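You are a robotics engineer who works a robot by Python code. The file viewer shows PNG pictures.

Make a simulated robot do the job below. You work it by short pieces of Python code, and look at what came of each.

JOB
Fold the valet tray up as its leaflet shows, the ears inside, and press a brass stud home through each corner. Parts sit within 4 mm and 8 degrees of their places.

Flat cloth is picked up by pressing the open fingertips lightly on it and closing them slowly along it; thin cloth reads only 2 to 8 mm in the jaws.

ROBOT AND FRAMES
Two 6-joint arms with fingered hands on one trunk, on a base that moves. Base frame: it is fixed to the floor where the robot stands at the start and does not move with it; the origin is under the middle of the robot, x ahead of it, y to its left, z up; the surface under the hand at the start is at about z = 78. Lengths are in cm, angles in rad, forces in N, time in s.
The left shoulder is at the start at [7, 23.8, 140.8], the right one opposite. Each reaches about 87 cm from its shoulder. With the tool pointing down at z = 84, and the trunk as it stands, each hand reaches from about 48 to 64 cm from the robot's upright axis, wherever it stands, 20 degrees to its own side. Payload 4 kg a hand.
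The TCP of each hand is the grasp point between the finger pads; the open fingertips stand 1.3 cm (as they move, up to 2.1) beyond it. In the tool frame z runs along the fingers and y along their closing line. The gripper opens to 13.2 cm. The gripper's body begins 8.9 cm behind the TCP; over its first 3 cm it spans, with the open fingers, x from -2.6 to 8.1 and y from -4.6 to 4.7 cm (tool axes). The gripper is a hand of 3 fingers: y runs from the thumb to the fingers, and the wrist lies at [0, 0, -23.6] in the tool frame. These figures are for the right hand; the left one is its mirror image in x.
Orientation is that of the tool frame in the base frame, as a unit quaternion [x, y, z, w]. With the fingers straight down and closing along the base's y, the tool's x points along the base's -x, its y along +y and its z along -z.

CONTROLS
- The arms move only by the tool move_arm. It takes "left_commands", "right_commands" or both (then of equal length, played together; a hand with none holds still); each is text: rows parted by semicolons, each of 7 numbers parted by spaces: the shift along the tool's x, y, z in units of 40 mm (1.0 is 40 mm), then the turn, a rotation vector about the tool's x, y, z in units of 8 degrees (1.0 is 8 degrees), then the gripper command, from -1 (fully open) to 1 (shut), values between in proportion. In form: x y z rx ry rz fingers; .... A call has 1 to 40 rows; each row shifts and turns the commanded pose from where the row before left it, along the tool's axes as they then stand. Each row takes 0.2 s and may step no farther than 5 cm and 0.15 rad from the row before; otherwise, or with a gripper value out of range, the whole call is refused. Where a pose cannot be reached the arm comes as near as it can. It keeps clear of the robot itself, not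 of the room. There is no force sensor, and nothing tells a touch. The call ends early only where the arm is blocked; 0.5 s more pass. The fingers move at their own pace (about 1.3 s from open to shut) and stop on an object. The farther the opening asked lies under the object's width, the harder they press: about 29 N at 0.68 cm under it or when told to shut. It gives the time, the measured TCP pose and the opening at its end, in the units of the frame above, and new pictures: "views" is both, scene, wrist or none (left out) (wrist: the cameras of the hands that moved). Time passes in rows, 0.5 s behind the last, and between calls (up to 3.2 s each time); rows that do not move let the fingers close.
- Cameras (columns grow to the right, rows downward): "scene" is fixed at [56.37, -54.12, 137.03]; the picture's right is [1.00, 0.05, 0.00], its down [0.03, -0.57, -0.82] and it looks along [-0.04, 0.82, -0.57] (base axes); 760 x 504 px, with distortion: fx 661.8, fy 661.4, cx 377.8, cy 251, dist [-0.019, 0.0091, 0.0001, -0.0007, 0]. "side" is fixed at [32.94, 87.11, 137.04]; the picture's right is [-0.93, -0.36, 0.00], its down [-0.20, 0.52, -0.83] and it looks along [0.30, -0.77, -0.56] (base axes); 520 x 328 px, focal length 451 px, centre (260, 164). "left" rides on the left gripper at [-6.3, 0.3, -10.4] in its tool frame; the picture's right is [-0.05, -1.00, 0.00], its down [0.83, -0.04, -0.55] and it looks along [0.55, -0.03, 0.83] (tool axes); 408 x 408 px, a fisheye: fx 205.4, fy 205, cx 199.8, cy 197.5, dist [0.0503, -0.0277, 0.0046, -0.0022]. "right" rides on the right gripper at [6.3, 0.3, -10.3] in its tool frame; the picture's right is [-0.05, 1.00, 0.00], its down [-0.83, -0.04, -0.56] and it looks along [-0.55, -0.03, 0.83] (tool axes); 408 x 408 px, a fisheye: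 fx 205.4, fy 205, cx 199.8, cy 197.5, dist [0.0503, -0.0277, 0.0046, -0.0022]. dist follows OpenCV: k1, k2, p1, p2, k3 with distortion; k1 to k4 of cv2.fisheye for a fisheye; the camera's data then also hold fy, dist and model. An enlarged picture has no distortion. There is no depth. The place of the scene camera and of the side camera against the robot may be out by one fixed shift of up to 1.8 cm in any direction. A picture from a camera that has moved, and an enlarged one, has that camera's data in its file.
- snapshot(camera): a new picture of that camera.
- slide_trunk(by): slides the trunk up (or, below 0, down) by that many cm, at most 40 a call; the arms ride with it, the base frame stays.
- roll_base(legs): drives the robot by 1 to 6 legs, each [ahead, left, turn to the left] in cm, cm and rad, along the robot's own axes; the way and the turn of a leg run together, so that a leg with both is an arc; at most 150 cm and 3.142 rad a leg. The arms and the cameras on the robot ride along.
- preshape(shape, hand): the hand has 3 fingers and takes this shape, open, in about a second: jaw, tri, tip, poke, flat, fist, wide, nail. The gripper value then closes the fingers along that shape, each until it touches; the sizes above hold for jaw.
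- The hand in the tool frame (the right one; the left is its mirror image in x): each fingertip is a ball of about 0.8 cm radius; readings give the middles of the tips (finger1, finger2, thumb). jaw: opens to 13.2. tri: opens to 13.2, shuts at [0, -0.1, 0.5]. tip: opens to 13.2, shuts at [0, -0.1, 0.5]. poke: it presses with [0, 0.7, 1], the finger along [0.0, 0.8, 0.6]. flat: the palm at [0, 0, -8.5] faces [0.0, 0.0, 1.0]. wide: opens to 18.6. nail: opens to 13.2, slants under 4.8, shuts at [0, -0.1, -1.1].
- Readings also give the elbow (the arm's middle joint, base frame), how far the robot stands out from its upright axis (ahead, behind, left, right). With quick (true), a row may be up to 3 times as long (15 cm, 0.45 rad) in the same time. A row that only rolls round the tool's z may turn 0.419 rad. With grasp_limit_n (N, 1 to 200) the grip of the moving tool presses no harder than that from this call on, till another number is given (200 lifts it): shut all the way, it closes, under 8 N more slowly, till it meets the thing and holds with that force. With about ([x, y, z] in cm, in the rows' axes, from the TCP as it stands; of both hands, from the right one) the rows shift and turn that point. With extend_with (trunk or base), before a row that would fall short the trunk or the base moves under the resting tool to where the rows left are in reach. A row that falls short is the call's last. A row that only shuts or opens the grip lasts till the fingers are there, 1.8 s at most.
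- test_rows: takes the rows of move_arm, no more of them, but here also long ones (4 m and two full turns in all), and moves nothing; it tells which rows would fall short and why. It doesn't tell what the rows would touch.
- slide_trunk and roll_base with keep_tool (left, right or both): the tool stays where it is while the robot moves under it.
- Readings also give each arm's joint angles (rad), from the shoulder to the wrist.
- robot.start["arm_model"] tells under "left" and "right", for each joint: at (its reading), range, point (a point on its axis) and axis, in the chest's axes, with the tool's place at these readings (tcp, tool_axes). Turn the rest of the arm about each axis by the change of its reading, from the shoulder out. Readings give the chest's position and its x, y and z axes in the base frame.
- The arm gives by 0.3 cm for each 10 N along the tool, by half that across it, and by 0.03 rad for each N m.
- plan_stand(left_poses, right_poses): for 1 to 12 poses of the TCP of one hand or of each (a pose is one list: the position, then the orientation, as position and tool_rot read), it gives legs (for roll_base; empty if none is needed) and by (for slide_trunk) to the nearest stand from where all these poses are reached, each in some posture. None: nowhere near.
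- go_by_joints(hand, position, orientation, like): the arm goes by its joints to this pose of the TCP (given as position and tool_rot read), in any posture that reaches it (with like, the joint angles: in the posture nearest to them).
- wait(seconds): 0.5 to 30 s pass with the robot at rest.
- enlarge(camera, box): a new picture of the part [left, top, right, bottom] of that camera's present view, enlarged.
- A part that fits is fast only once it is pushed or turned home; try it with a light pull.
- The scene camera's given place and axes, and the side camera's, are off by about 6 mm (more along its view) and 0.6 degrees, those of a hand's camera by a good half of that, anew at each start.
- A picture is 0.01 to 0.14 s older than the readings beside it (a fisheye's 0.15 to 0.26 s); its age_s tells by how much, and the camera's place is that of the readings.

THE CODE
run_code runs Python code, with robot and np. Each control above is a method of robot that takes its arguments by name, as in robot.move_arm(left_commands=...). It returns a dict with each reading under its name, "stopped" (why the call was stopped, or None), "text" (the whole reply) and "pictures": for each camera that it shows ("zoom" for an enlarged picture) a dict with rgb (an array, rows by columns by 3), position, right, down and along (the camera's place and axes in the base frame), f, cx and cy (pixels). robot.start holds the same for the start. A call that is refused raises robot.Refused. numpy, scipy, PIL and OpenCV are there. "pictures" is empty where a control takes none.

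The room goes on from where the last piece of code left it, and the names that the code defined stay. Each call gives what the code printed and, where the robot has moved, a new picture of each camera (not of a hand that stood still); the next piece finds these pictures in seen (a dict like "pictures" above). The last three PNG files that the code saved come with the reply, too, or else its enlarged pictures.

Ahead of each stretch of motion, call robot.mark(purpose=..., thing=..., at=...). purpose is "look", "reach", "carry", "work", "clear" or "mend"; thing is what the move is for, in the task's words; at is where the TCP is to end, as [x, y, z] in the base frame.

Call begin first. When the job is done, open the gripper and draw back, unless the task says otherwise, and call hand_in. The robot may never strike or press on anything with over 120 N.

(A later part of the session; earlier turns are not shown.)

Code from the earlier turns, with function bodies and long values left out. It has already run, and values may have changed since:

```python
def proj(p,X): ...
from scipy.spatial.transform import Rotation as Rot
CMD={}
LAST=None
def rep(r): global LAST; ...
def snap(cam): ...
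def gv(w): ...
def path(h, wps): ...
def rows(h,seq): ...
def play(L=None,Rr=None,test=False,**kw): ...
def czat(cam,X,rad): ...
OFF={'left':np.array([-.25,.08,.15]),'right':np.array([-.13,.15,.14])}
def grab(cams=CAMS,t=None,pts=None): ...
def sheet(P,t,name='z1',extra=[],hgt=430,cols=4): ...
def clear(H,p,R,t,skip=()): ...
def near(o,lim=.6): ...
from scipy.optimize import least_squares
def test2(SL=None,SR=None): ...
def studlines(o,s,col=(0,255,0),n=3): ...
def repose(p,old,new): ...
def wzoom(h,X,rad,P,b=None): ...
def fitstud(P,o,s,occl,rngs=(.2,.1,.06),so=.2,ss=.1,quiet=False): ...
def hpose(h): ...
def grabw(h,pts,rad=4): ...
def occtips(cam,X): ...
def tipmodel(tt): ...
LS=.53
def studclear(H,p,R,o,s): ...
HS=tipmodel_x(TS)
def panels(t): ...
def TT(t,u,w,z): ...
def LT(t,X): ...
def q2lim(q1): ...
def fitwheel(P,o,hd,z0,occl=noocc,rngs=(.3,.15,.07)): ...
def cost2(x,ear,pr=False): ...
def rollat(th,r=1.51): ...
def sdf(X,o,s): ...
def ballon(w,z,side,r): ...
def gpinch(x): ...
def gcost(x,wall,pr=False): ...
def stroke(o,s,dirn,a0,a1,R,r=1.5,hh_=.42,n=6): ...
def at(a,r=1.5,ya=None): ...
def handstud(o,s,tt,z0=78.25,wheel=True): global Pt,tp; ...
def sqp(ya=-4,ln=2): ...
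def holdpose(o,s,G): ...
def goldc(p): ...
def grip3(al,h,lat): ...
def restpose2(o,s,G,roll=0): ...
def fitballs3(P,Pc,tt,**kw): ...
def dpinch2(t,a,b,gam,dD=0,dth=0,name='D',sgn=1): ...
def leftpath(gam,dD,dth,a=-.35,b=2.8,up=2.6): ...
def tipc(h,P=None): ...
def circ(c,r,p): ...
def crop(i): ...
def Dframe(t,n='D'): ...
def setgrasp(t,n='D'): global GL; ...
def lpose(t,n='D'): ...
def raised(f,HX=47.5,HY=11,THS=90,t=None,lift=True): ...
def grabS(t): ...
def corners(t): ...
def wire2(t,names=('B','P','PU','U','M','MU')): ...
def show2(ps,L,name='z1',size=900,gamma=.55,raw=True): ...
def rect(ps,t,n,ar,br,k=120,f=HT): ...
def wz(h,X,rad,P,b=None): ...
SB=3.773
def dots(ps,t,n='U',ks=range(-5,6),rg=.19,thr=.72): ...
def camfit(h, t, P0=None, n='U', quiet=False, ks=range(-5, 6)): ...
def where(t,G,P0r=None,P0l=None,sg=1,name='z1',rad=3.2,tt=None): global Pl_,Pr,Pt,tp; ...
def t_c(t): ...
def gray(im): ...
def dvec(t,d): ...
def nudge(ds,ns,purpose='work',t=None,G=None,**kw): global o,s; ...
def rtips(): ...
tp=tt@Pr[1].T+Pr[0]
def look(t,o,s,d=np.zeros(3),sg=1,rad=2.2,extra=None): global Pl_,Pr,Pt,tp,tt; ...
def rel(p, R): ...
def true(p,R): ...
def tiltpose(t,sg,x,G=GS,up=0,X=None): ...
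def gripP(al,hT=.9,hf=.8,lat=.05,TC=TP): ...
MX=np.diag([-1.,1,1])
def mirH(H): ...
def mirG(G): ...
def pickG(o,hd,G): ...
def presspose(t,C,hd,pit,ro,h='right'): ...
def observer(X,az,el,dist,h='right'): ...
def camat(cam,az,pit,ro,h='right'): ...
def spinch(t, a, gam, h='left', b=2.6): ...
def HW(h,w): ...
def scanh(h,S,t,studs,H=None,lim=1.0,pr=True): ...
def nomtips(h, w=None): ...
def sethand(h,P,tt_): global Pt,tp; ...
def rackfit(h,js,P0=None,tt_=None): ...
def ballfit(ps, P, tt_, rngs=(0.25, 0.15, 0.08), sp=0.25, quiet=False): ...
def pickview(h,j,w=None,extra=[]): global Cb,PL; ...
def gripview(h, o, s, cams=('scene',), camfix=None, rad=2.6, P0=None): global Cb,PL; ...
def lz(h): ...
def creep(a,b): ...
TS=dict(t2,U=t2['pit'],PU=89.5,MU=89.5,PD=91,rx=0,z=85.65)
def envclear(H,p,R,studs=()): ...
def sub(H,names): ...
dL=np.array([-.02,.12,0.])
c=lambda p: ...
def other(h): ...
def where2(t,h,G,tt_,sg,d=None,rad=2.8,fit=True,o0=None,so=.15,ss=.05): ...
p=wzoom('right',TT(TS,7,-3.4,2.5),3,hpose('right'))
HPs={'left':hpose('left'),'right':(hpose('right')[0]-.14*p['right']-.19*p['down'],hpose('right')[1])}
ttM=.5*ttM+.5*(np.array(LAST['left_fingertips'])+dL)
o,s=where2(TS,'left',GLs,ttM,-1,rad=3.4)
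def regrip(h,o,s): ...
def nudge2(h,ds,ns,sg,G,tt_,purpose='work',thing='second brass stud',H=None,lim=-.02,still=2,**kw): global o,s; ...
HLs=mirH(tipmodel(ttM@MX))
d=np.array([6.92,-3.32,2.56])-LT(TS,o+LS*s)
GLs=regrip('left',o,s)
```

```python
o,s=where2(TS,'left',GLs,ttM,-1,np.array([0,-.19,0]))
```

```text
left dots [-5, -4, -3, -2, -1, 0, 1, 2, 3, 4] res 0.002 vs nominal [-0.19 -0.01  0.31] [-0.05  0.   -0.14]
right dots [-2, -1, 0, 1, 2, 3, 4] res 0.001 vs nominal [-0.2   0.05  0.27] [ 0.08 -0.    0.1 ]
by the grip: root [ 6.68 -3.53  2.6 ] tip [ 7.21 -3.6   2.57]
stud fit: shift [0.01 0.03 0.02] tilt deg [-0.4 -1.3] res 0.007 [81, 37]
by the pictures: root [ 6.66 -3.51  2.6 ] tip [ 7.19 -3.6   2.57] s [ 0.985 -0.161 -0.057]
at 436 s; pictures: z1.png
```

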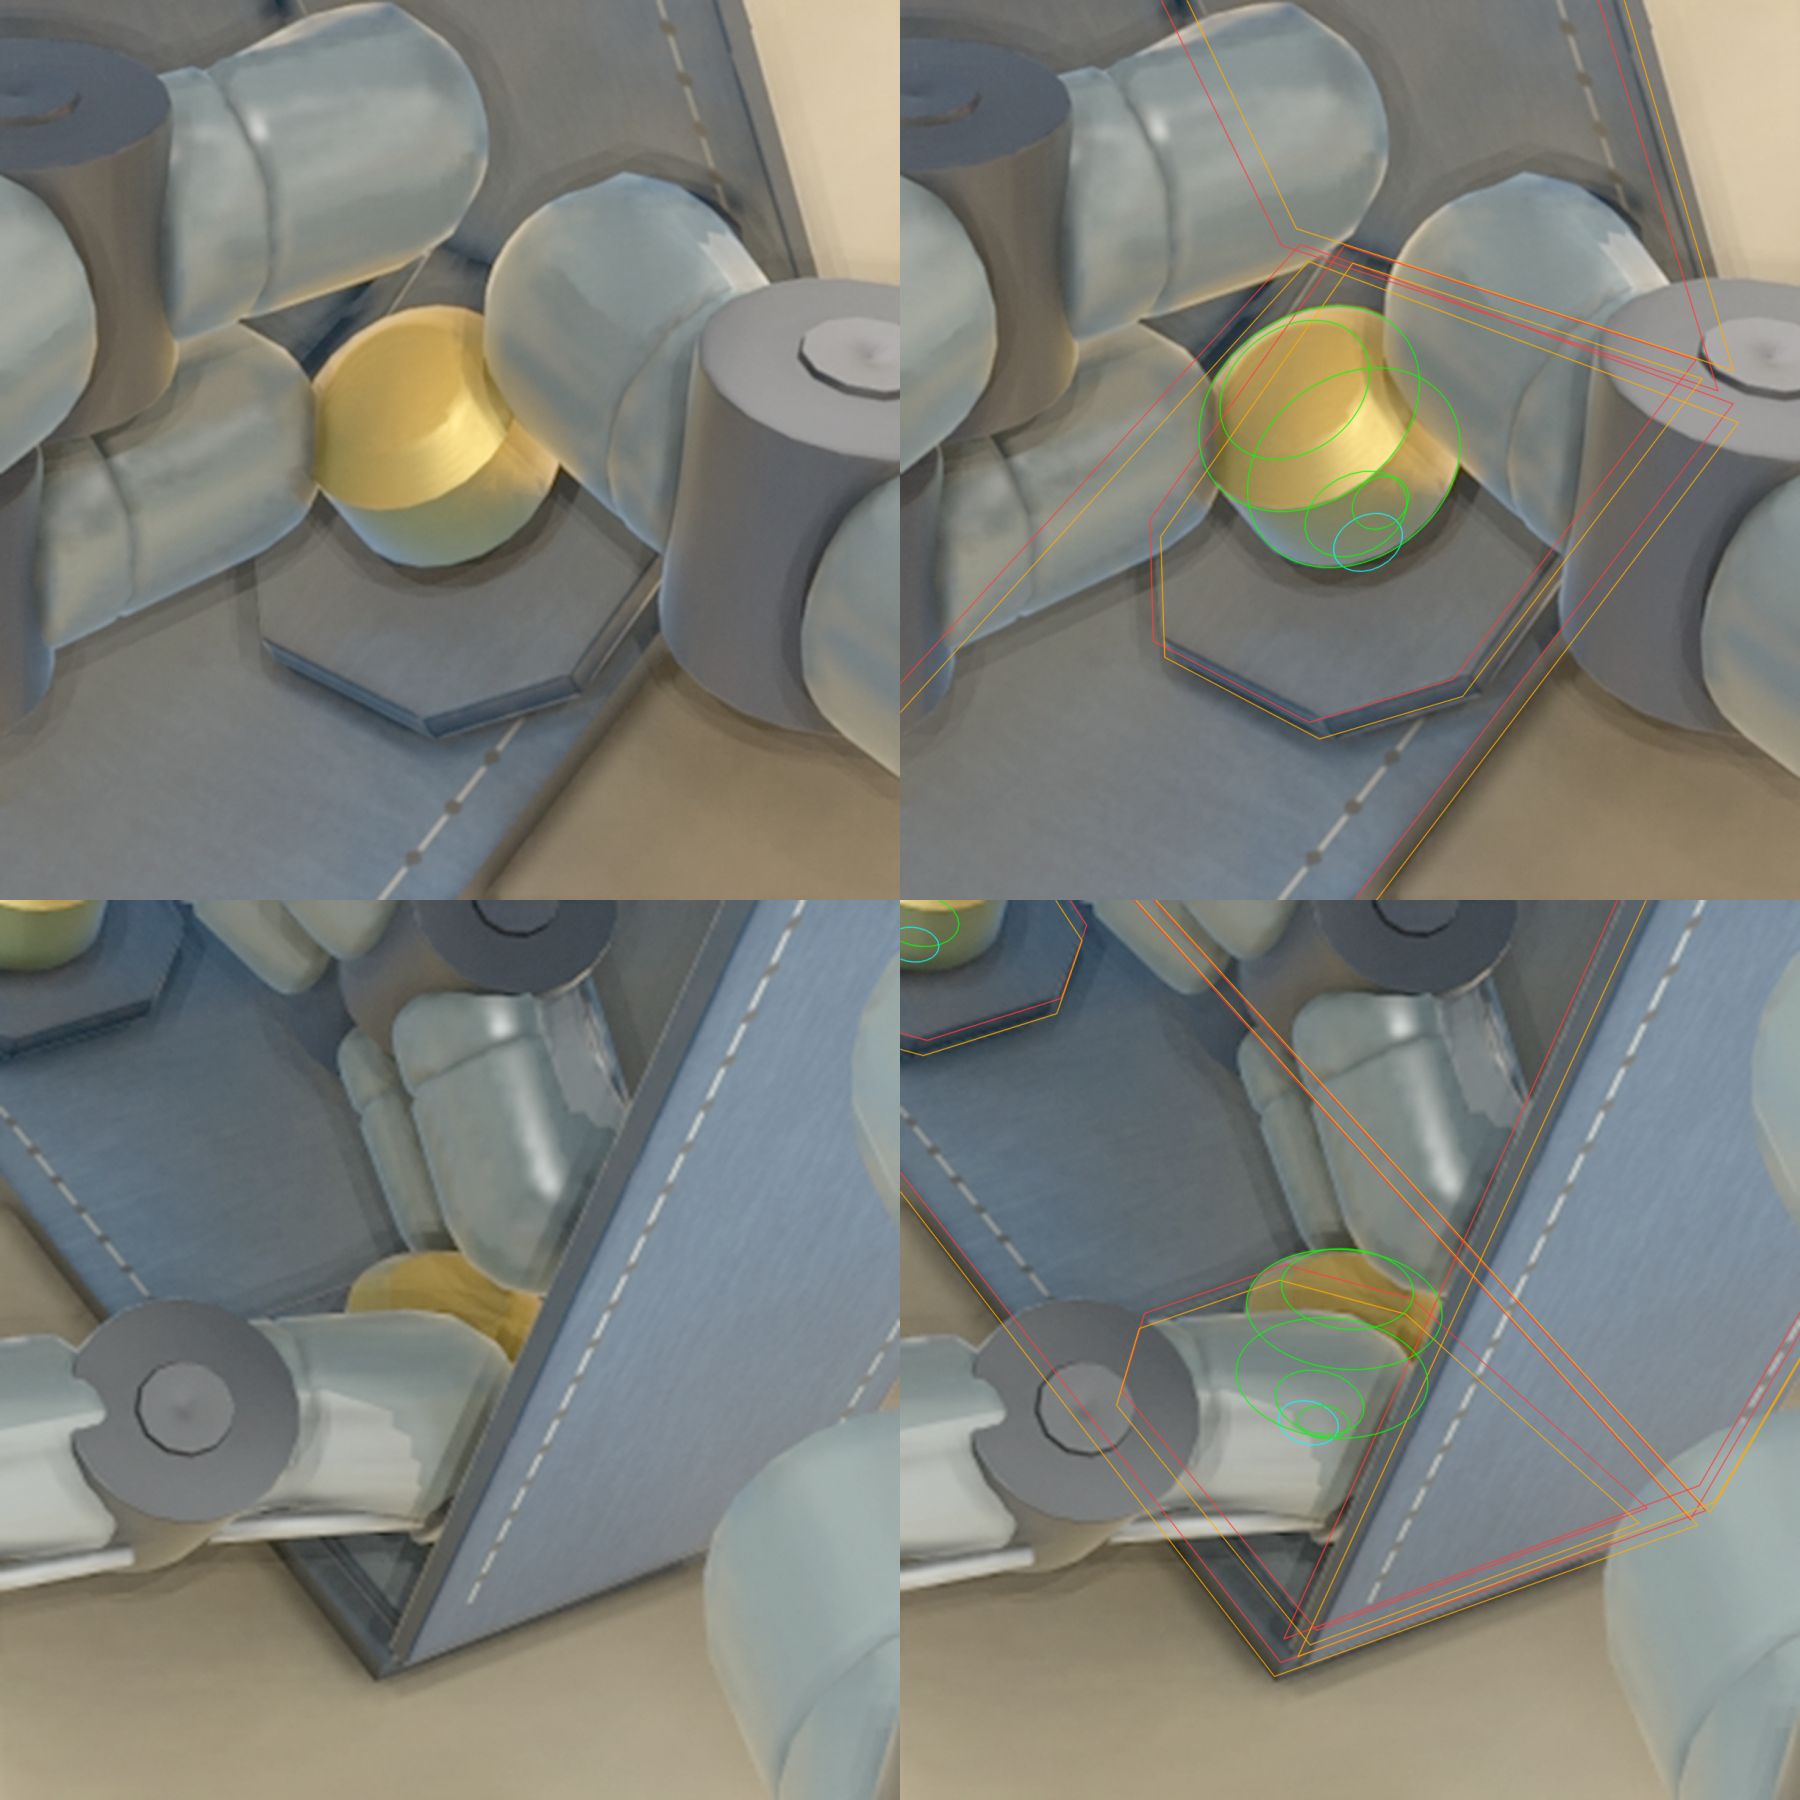

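```python
def camfit(h,t,P0=None,n='U',quiet=False,ks=range(-5,6)):
    # the hand's pose against the end wall, from its stitches; retries half a stitch to either side by the TCP reading
    P0=P0 or hpose(h);b=snap(h);o,e1,e2,nn=panels(t)[n];ps=[wz(h,o+w_*e1+3.5*e2,2.6,P0,b) for w_ in(-1.3,1.3)]
    M=dots(ps,t,n,ks,rg=.215);c=o+SB*e2
    def po(x): Q=Rot.from_rotvec(x[3:]).as_matrix();return (c+Q@(P0[0]-c)+x[:3],Q@P0[1])
    def f(x):
        r=[(proj(repose(p,P0,po(x)),X)[0]-q)/(p['f']/((X-p['position'])@p['along']))/.006 for p,X,q,k in M]
        return np.r_[np.ravel(r),x[:3]/.3,x[3:]/.006]
    s=least_squares(f,np.zeros(6),loss='soft_l1',x_scale=[.1]*3+[.005]*3);P=po(s.x)
    if not quiet: print(h,'dots',[m[3] for m in M],'res',(np.abs(s.fun[:-6]).mean()*.006).round(3) if M else None,'moved',s.x[:3].round(2),'vs nominal',(P[0]-hpose(h)[0]).round(2))
    return P
TS=dict(TS,M=87.5);GLs=regrip('left',o,s)
nudge2('left',[(.11,.2,-.07)],[3],-1,GLs,ttM,H=HLs,lim=-.1)
```

```text
{'B': (0.3, 'f-1mid'), 'P': (0.59, 'f-1prox'), 'M': (0.18, 'Tnail'), 'MU': (0.47, 'f-1ball')}
t 437.4 stopped None base [-7.54, 6.85, -0.133] chest [-7.24, 7.14, 124.9]
left [45.65  7.87 80.31] err [-0.04 -0.14  0.18] rot [-0.1  0.4 -0.1] w 0.78 [[-1.25, 0.6, 0.42], [1.14, 1.52, 0.48], [-0.02, -1.18, 0.37]] [-0.195, -0.035, 0.0, 1.641, 1.321, -0.688, -0.288]
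right [32.01  1.34 91.59] err [ 0.56 -0.67  0.39] rot [0.3 0.4 0.2] w 13.19 [[1.17, 7.48, 0.52], [-1.2, 7.39, 0.53], [0.03, -7.61, 0.5]] [-0.194, -0.094, 0.0, 2.073, 1.089, -1.517, 0.358]
left dots [-5, -4, -3, -2, -1, 0, 1, 2, 3, 4] res 0.003 moved [ 0.02  0.03 -0.04] vs nominal [-0.18  0.02  0.26]
right dots [-2, -1, 0, 1, 2, 3, 4] res 0.001 moved [-0.03 -0.08 -0.06] vs nominal [-0.25 -0.03  0.19]
by the grip: root [ 6.82 -3.29  2.52] tip [ 7.34 -3.38  2.49]
stud fit: shift [-0.01 -0.03 -0.03] tilt deg [-0.4 -0.4] res 0.005 [81, 38]
by the pictures: root [ 6.85 -3.33  2.53] tip [ 7.37 -3.42  2.49] s [ 0.984 -0.169 -0.06 ]
at 437 s; pictures: scene, left, side, z1.png
```

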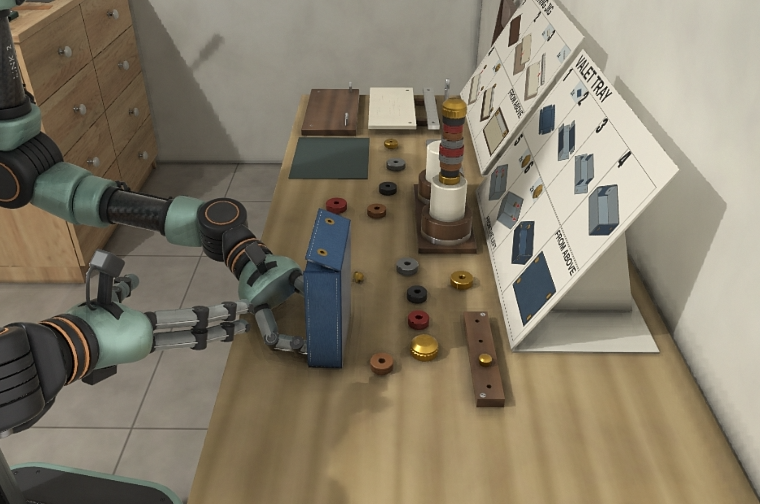

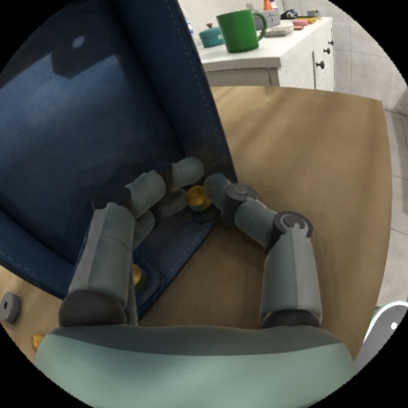

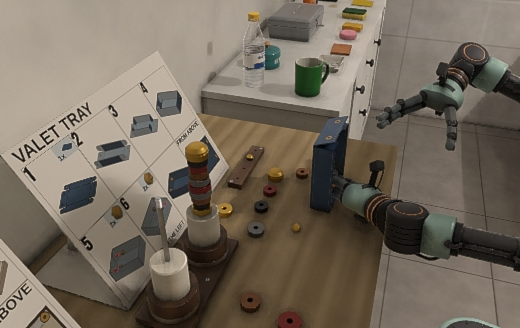

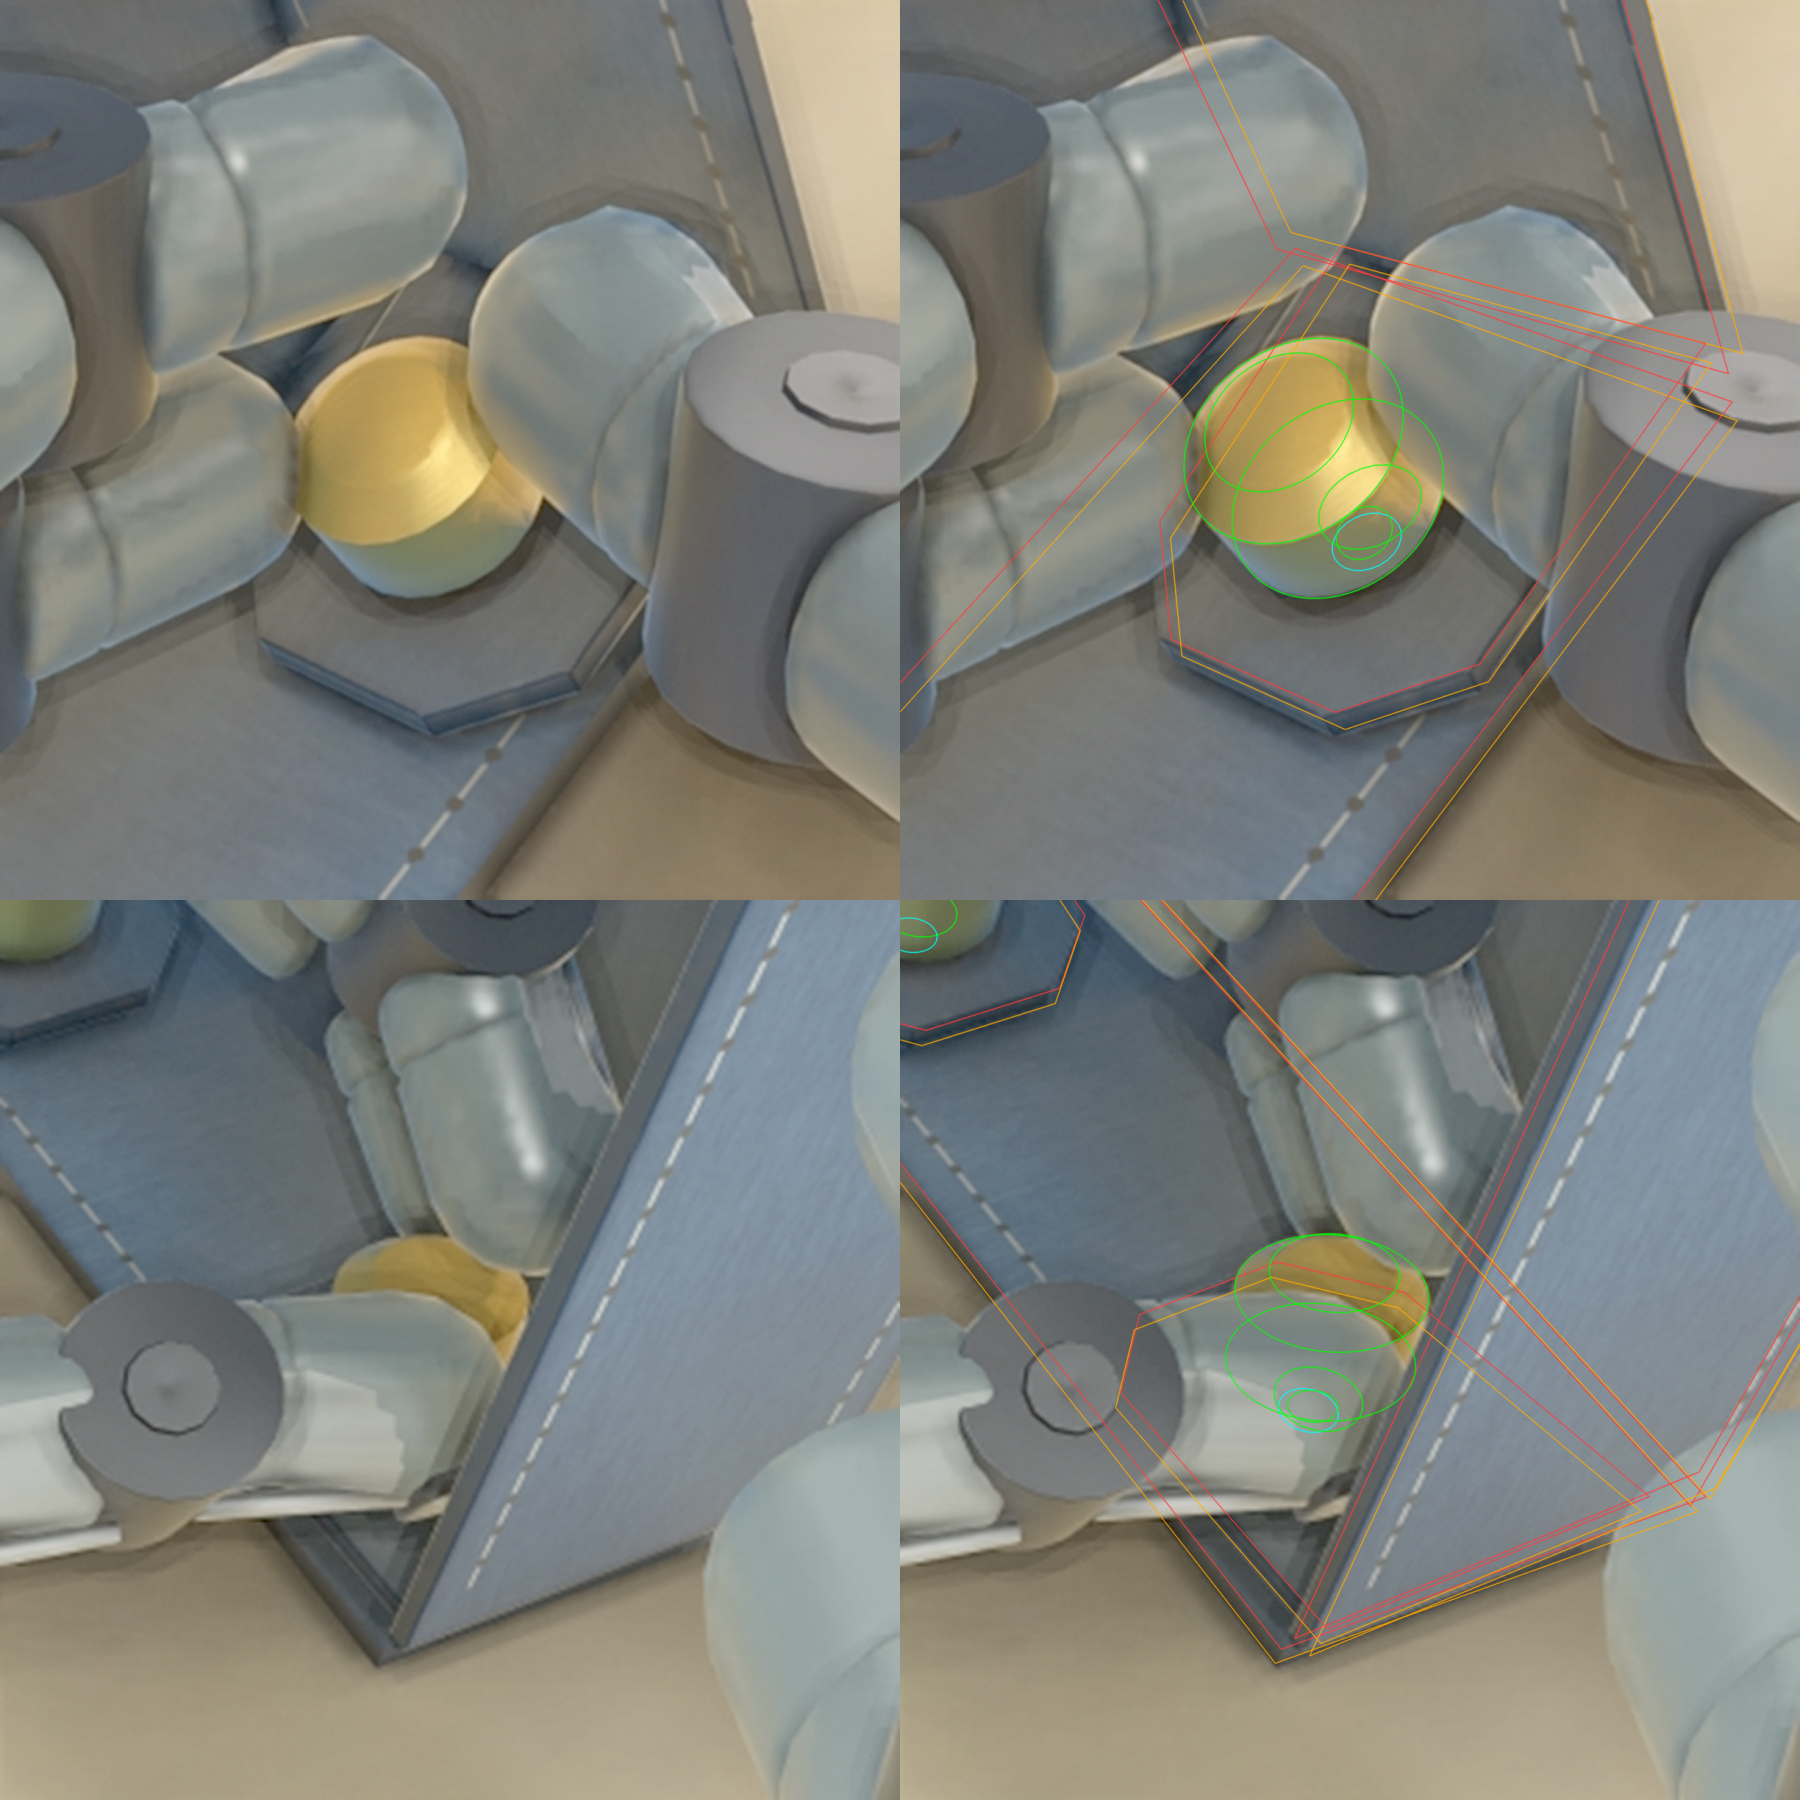

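```python
TS=dict(TS,M=88.5);p0,R0=CMD['left'];dv=lambda *d:dvec(TS,np.array(d,float))
SL=[(p0+dv(.08,0,0),R0,gv(.2)),(p0+dv(.14,0,0),R0,gv(.2)),(p0+dv(.14,0,0),R0,gv(.2)),(p0+dv(.1,.1,0),R0,gv(.8)),(p0+dv(-.1,.22,.0),R0,gv(1.45))]+[(p0+dv(-.3,.24,0),R0,gv(1.45))]*3
print(near(clear(HW('left',1.45),HPs['left'][0]+dv(-.3,.24,0)+HPs['left'][1]@dL,HPs['left'][1],TS),.6))
oS,sS=o.copy(),s.copy()
if test2(SL):
    robot.mark(purpose='work',thing='second brass stud',at=[float(v) for v in SL[2][0]+OFF['left']])
    play(SL,None);tt_=np.array(LAST['left_fingertips'])+dL
    o,s=where2(TS,'left',None,tt_,-1,dv(-.3,.24,0),o0=(oS+dv(.14,-.03,0),sS),so=.3,ss=.2)
```

```text
{'B': (0.25, 'f-1mid'), 'P': (0.28, 'f-1prox'), 'M': (0.16, 'Tnail'), 'MU': (0.57, 'Tball')}
t 439.3 stopped None base [-7.54, 6.85, -0.133] chest [-7.24, 7.14, 124.9]
left [45.54  8.19 80.62] err [-0.16 -0.06  0.19] rot [-0.1  0.4 -0.1] w 1.44 [[-1.21, 1.52, 0.46], [1.13, 1.62, 0.48], [0.01, -1.61, 0.49]] [-0.202, -0.031, 0.0, 1.655, 1.314, -0.689, -0.272]
right [32.01  1.35 91.6 ] err [ 0.56 -0.66  0.4 ] rot [0.3 0.4 0.2] w 13.19 [[1.17, 7.48, 0.52], [-1.2, 7.39, 0.53], [0.03, -7.61, 0.5]] [-0.194, -0.094, 0.0, 2.073, 1.089, -1.517, 0.358]
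left dots [-5, -4, -3, -2, -1, 0, 1, 2, 3, 4] res 0.002 moved [-0.1  -0.05  0.05] vs nominal [-0.28 -0.03  0.32]
right dots [-2, -1, 0, 1, 2, 3, 4] res 0.002 moved [-0.03 -0.04  0.05] vs nominal [-0.29 -0.08  0.23]
stud fit: shift [-0.05 -0.09  0.04] tilt deg [6.6 6.6] res 0.005 [111, 44]
by the pictures: root [ 6.96 -3.34  2.63] tip [ 7.49 -3.35  2.62] s [ 1.    -0.02  -0.002]
at 439 s; pictures: scene, left, side, z1.png
```

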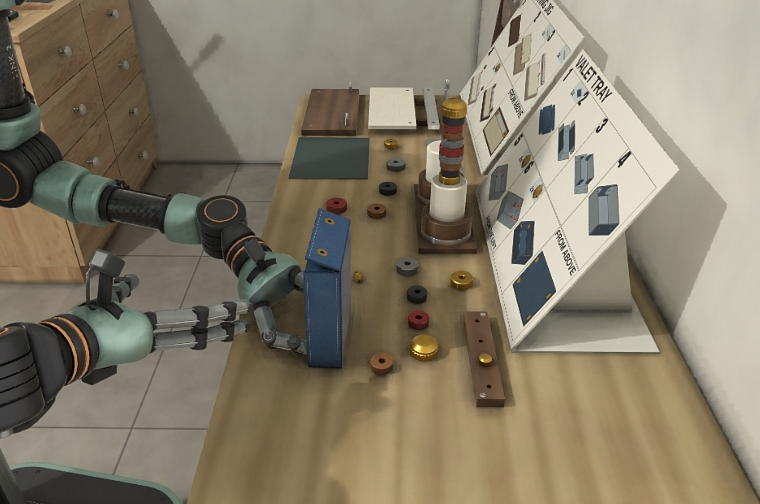

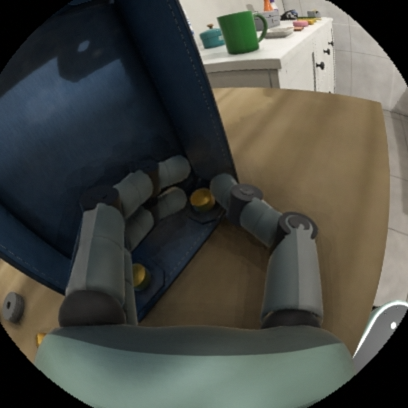

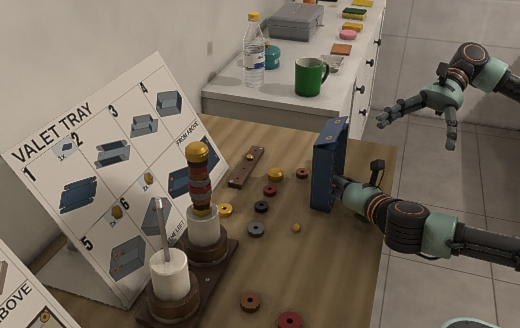

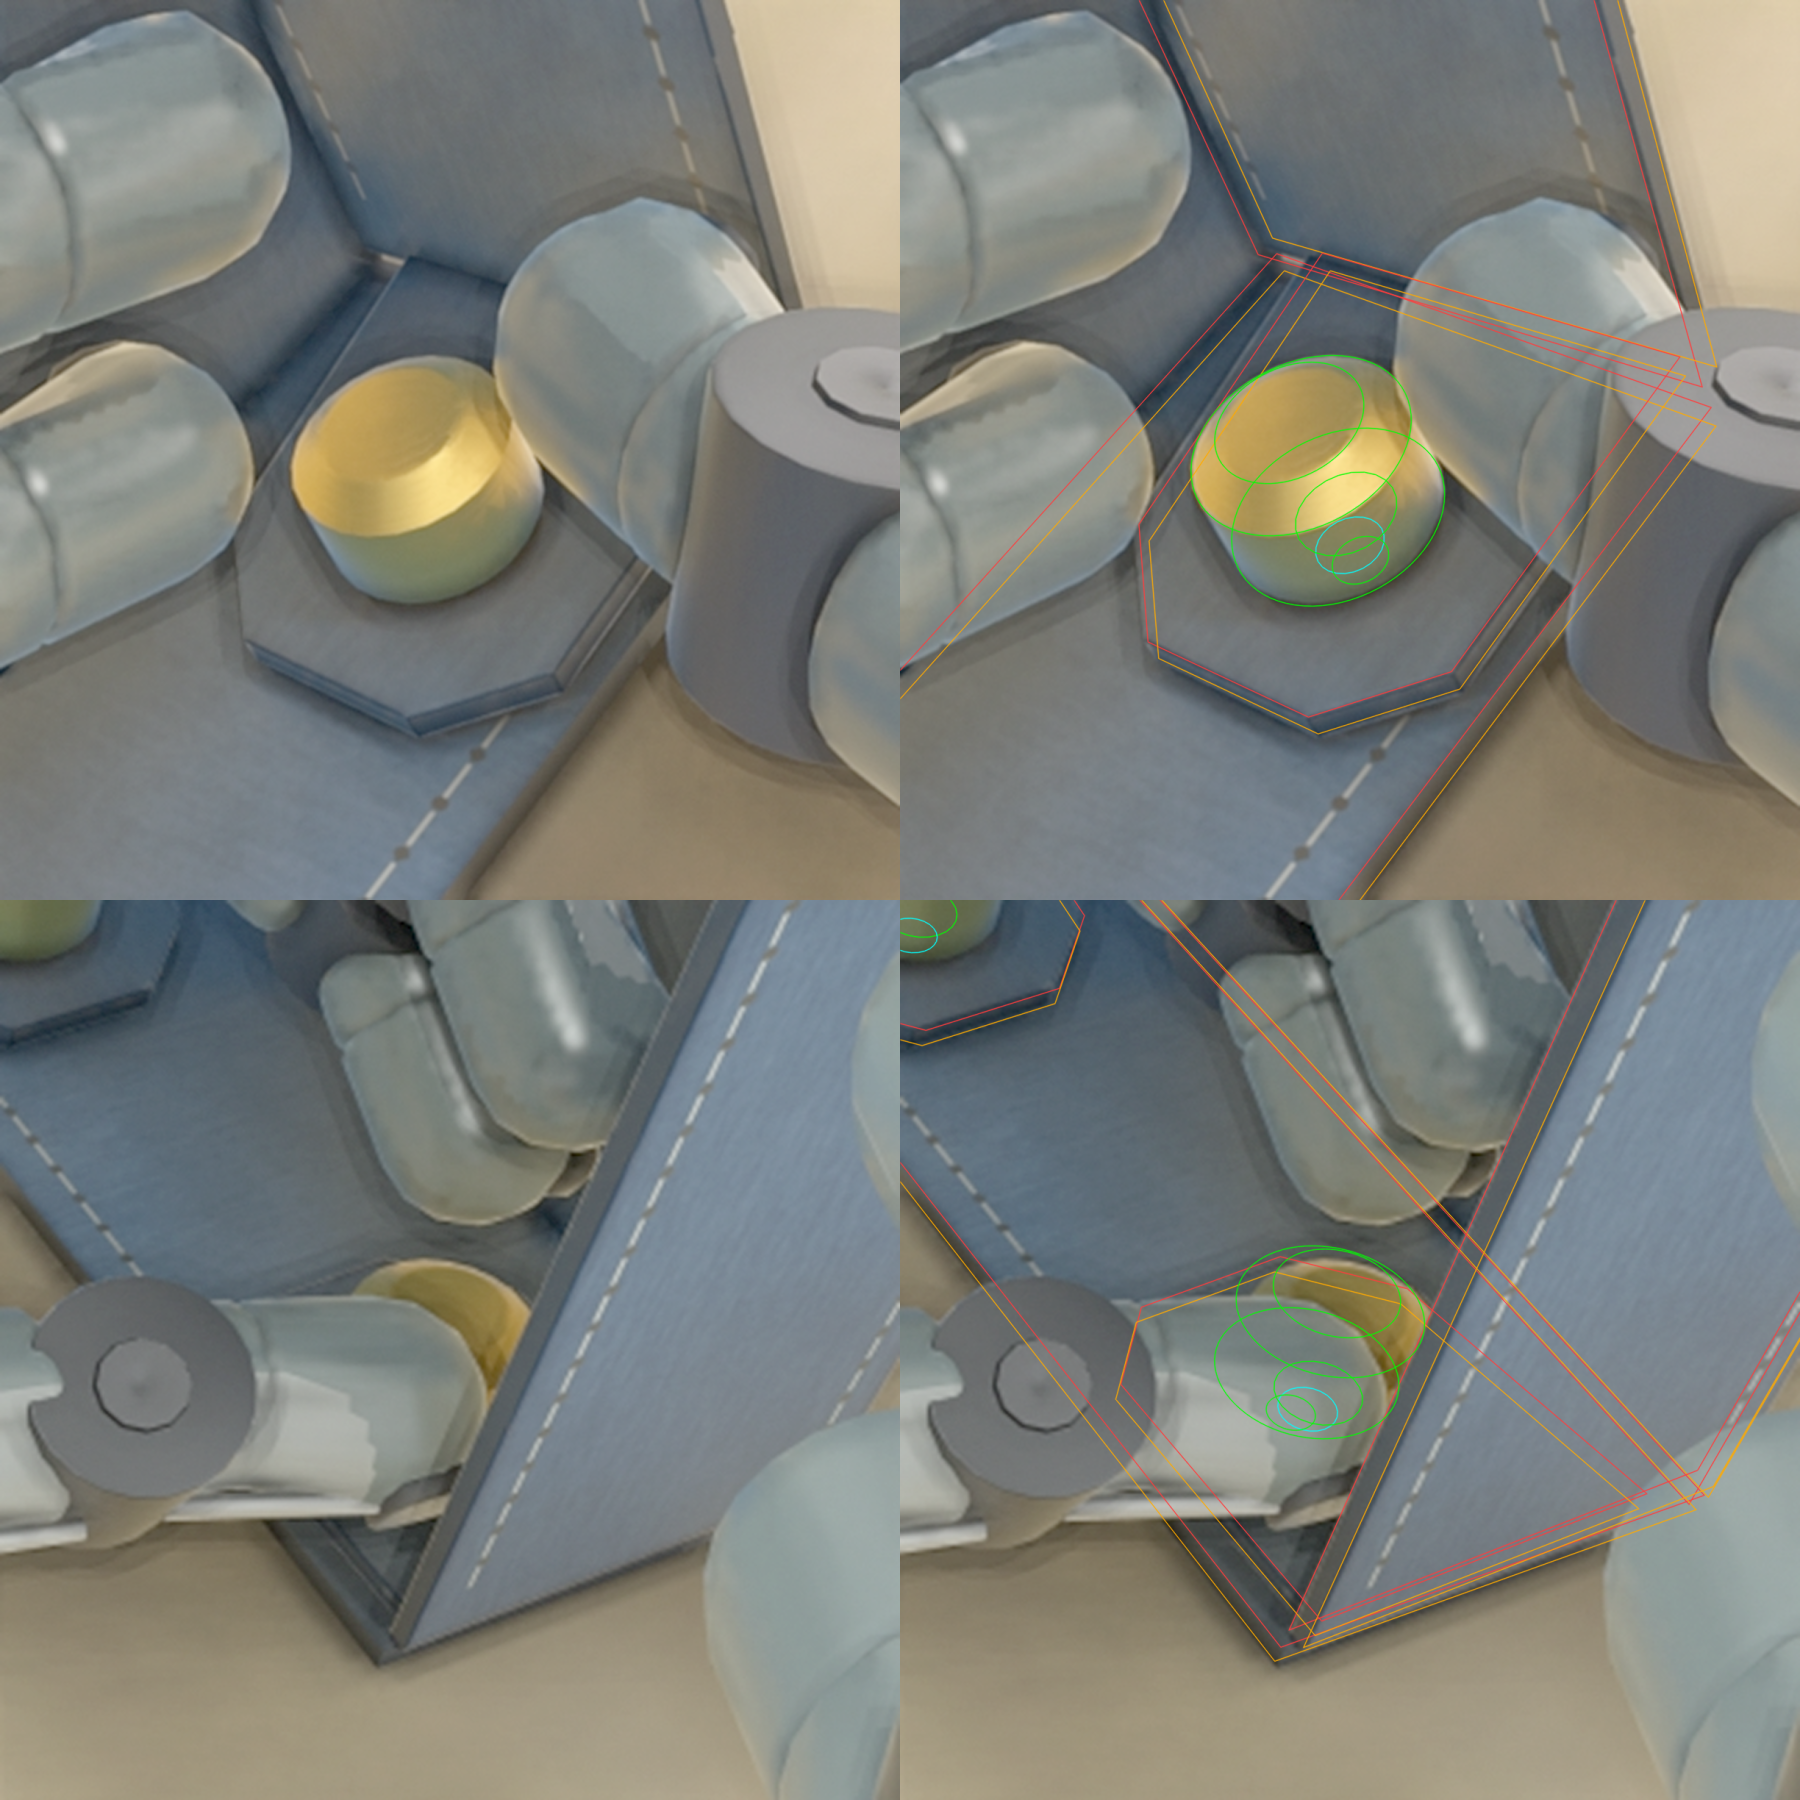

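```python
oS,sS=TT(TS,7.12,-3.42,2.51),dv(1,0,0);FB=np.array([-1.19,.08,.3])
HSl=mirH(HS);HSl=(HSl[0]+dL,HSl[1],HSl[2])
def relh(h,p,R): Q=CMD[h][1]@HPs[h][1].T;return CMD[h][0]+(p-HPs[h][0]),Q@R
def trueh(h,p,R): Q=HPs[h][1]@CMD[h][1].T;return HPs[h][0]+(p-CMD[h][0]),Q@R
pp,Rp=presspose(TS,TT(TS,6.12-.76-.35,-3.45,2.5),-44,18,9,'left');pp=pp-Rp@dL
pc,Rc=relh('left',pp,Rp);p0,R0=CMD['left'];up=dv(-1,0,0)
SL=path('left',[(2,p0+1.0*up,None,gv(1.45)),(2,p0+1.35*up,None,1),(1,p0+1.4*up+(pc-p0)*[.1,.1,0],None,1),(3,pc+.15*up,Rc,1),(1,pc,Rc,1),(5,pc-.95*up,Rc,1),(2,None,None,None)])
w=9
for i,(p,R,g) in enumerate(SL[:10]):
    P_=trueh('left',p,R);H=HSl if g>.99 else HW('left',(1-g)*6.6);H=H if g>.99 else (H[0]+dL,H[1],H[2]);c=clear(H,*P_,TS);sc=studclear(H,*P_,oS,sS);print(round(g,2),near(c,.5),sc);w=min(w,sc[0]+(i>8),*[v[0] for v in c.values()])
P_=trueh('left',*SL[-1][:2]);print(studclear(HSl,P_[0]+.55*up,P_[1],TT(TS,7.12,3.4,2.5),sS),near(clear(HSl,P_[0]+.55*up,P_[1],TS),.7))
if w>.1 and test2(SL):
    robot.mark(purpose='work',thing='second brass stud, pressed home',at=[float(v) for v in SL[-1][0]+OFF['left']])
    play(SL,None,grasp_limit_n=200);HPs['left']=(P_[0]+.5*up,P_[1]);tt_=np.array(LAST['left_fingertips'])+dL
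    o,s=where2(TS,'left',None,tt_,-1,o0=(oS,sS),fit=False);print('balls',LT(TS,tp))
```

```text
0.78 {'B': (0.33, 'f-1mid'), 'P': (0.38, 'f-1prox'), 'M': (0.08, 'Tnail')} (0.84, 'Tball')
0.78 {'B': (0.33, 'f-1mid'), 'P': (0.38, 'f-1prox'), 'M': (0.08, 'Tnail')} (1.15, 'Tball')
0.89 {'P': (0.45, 'f-1prox'), 'M': (0.31, 'Tnail')} (1.06, 'f-1ball')
1.0 {} (0.64, 'f-1ball')
1.0 {} (0.68, 'f-1ball')
1.0 {} (0.62, 'f-1ball')
1.0 {} (0.56, 'f-1ball')
1.0 {'M': (0.49, 'f+1ball')} (0.48, 'f-1ball')
1.0 {'M': (0.49, 'f+1ball')} (0.33, 'f-1ball')
1.0 {'M': (0.49, 'f+1ball')} (0.13, 'f-1ball')
(1.85, 'f-1prox') {'M': (0.49, 'f+1ball')}
at 439 s; pictures: none, as the robot has not moved
```

```python
import inspect
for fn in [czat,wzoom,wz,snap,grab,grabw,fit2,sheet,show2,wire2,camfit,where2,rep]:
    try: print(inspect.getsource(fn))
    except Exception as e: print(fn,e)
print(robot.test_rows(left_commands=rows('left',SL))['text'][:300])
```

```text
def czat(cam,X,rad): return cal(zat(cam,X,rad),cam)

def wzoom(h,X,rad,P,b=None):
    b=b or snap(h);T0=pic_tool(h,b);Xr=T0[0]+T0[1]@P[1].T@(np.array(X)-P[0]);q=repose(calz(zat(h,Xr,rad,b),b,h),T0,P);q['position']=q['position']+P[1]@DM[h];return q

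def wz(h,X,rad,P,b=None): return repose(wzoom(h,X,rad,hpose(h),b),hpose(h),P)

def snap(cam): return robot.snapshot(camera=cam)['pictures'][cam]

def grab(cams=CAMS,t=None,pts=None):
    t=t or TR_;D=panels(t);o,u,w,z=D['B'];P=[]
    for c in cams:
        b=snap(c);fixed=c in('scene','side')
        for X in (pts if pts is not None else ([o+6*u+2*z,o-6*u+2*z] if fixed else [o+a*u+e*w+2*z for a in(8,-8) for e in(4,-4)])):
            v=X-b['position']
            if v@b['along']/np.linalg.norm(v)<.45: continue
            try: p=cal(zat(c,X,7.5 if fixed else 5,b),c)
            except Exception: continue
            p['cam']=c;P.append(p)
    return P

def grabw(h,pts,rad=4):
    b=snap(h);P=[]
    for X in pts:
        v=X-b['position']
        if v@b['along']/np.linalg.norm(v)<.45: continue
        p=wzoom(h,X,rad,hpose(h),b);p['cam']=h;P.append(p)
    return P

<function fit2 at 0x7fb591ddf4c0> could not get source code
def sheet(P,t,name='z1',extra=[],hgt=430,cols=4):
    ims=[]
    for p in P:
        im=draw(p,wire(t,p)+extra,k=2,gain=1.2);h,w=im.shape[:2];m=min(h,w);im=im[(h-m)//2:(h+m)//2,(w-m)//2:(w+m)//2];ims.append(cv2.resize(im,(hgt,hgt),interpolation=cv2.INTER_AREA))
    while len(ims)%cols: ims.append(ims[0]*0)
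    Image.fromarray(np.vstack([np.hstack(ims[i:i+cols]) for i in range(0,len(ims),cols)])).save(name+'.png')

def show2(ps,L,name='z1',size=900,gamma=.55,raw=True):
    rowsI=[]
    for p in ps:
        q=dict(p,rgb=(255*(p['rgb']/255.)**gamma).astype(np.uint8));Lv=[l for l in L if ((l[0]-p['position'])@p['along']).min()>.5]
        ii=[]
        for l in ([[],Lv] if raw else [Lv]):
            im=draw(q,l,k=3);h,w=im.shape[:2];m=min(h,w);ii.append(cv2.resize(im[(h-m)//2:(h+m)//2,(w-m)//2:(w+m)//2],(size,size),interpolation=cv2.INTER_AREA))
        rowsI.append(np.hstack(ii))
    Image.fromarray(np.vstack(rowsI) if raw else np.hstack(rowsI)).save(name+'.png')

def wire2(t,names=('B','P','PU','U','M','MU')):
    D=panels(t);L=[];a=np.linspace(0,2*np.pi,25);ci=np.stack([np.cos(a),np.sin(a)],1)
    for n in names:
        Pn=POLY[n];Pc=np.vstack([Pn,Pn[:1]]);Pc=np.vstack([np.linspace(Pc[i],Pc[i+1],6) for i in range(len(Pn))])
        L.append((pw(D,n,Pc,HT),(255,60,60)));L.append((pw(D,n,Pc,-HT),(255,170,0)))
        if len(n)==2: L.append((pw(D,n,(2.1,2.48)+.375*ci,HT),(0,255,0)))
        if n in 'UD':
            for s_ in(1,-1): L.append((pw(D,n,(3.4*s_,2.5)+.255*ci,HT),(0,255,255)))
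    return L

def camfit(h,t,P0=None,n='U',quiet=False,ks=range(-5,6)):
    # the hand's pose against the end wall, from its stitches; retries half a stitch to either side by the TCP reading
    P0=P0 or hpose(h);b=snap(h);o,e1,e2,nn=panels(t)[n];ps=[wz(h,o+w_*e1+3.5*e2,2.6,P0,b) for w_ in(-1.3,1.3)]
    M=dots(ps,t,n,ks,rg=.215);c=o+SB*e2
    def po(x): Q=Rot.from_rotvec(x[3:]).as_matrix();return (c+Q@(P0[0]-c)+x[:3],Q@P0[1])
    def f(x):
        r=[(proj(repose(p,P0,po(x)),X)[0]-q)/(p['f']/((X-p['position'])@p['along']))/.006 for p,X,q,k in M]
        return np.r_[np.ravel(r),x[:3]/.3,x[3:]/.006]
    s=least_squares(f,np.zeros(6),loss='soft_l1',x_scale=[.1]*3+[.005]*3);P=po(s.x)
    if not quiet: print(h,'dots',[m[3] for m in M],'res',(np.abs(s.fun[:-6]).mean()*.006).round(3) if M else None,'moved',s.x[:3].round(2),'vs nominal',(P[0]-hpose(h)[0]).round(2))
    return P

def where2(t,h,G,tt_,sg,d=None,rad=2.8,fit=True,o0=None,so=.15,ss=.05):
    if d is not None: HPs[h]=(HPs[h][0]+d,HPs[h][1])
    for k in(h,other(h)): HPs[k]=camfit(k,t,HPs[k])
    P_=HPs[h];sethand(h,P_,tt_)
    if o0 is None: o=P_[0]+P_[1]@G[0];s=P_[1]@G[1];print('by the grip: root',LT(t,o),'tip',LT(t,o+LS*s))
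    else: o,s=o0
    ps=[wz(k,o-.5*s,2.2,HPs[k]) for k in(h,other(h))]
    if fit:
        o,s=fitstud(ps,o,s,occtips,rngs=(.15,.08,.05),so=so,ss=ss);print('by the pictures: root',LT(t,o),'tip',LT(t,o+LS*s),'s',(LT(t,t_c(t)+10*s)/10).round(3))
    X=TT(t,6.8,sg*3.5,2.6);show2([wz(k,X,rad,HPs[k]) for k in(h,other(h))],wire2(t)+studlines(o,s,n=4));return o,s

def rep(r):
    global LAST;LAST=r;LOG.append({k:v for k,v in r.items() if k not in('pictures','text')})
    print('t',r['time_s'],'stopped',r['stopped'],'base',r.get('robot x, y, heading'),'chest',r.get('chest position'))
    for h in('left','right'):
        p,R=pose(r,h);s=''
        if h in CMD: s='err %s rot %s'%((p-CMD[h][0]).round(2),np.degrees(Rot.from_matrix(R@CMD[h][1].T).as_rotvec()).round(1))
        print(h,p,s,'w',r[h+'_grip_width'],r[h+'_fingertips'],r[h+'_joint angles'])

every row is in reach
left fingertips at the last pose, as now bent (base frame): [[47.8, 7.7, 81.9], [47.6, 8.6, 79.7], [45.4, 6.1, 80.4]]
at 439 s; pictures: scene, side
```

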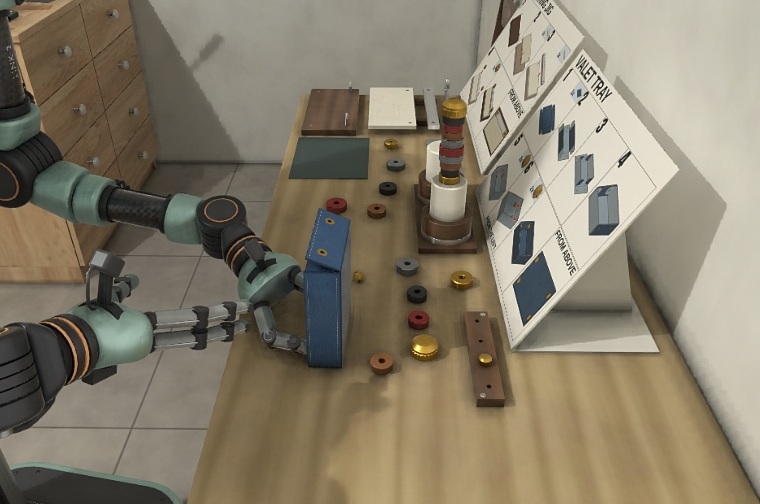

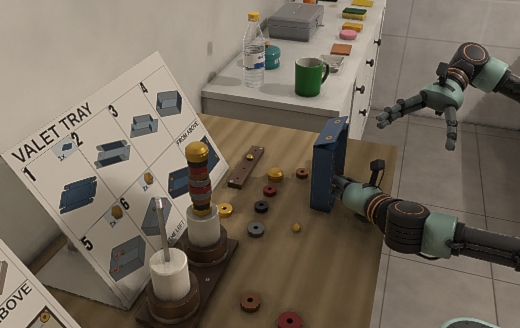

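```python
robot.mark(purpose='work',thing='brass stud',at=[float(v) for v in SL[-1][0].round(1)])
r=play(SL,None,grasp_limit_n=200)
X=TT(TS,6.9,-3.4,2.5)
show2([wz('left',X,2.6,hpose('left')),wz('right',X,2.6,hpose('right'))],wire2(TS),size=800)
```

```text
t 442.6 stopped None base [-7.54, 6.85, -0.133] chest [-7.41, 6.83, 124.82]
left [46.26  7.33 81.43] err [-0.05 -0.23  0.8 ] rot [-0.4  0.2  0.1] w 0.0 [[-1.22, 0.06, 0.3], [1.13, -0.08, 0.33], [0.01, 0.03, 0.16]] [-0.202, -0.099, 0.0, 1.73, 1.026, -0.684, 0.176]
right [31.91  1.36 91.49] err [ 0.46 -0.65  0.29] rot [0.3 0.4 0.2] w 13.19 [[1.17, 7.48, 0.52], [-1.2, 7.39, 0.53], [0.03, -7.61, 0.5]] [-0.192, -0.093, 0.0, 2.073, 1.091, -1.517, 0.358]
at 443 s; pictures: scene, left, side, z1.png
```

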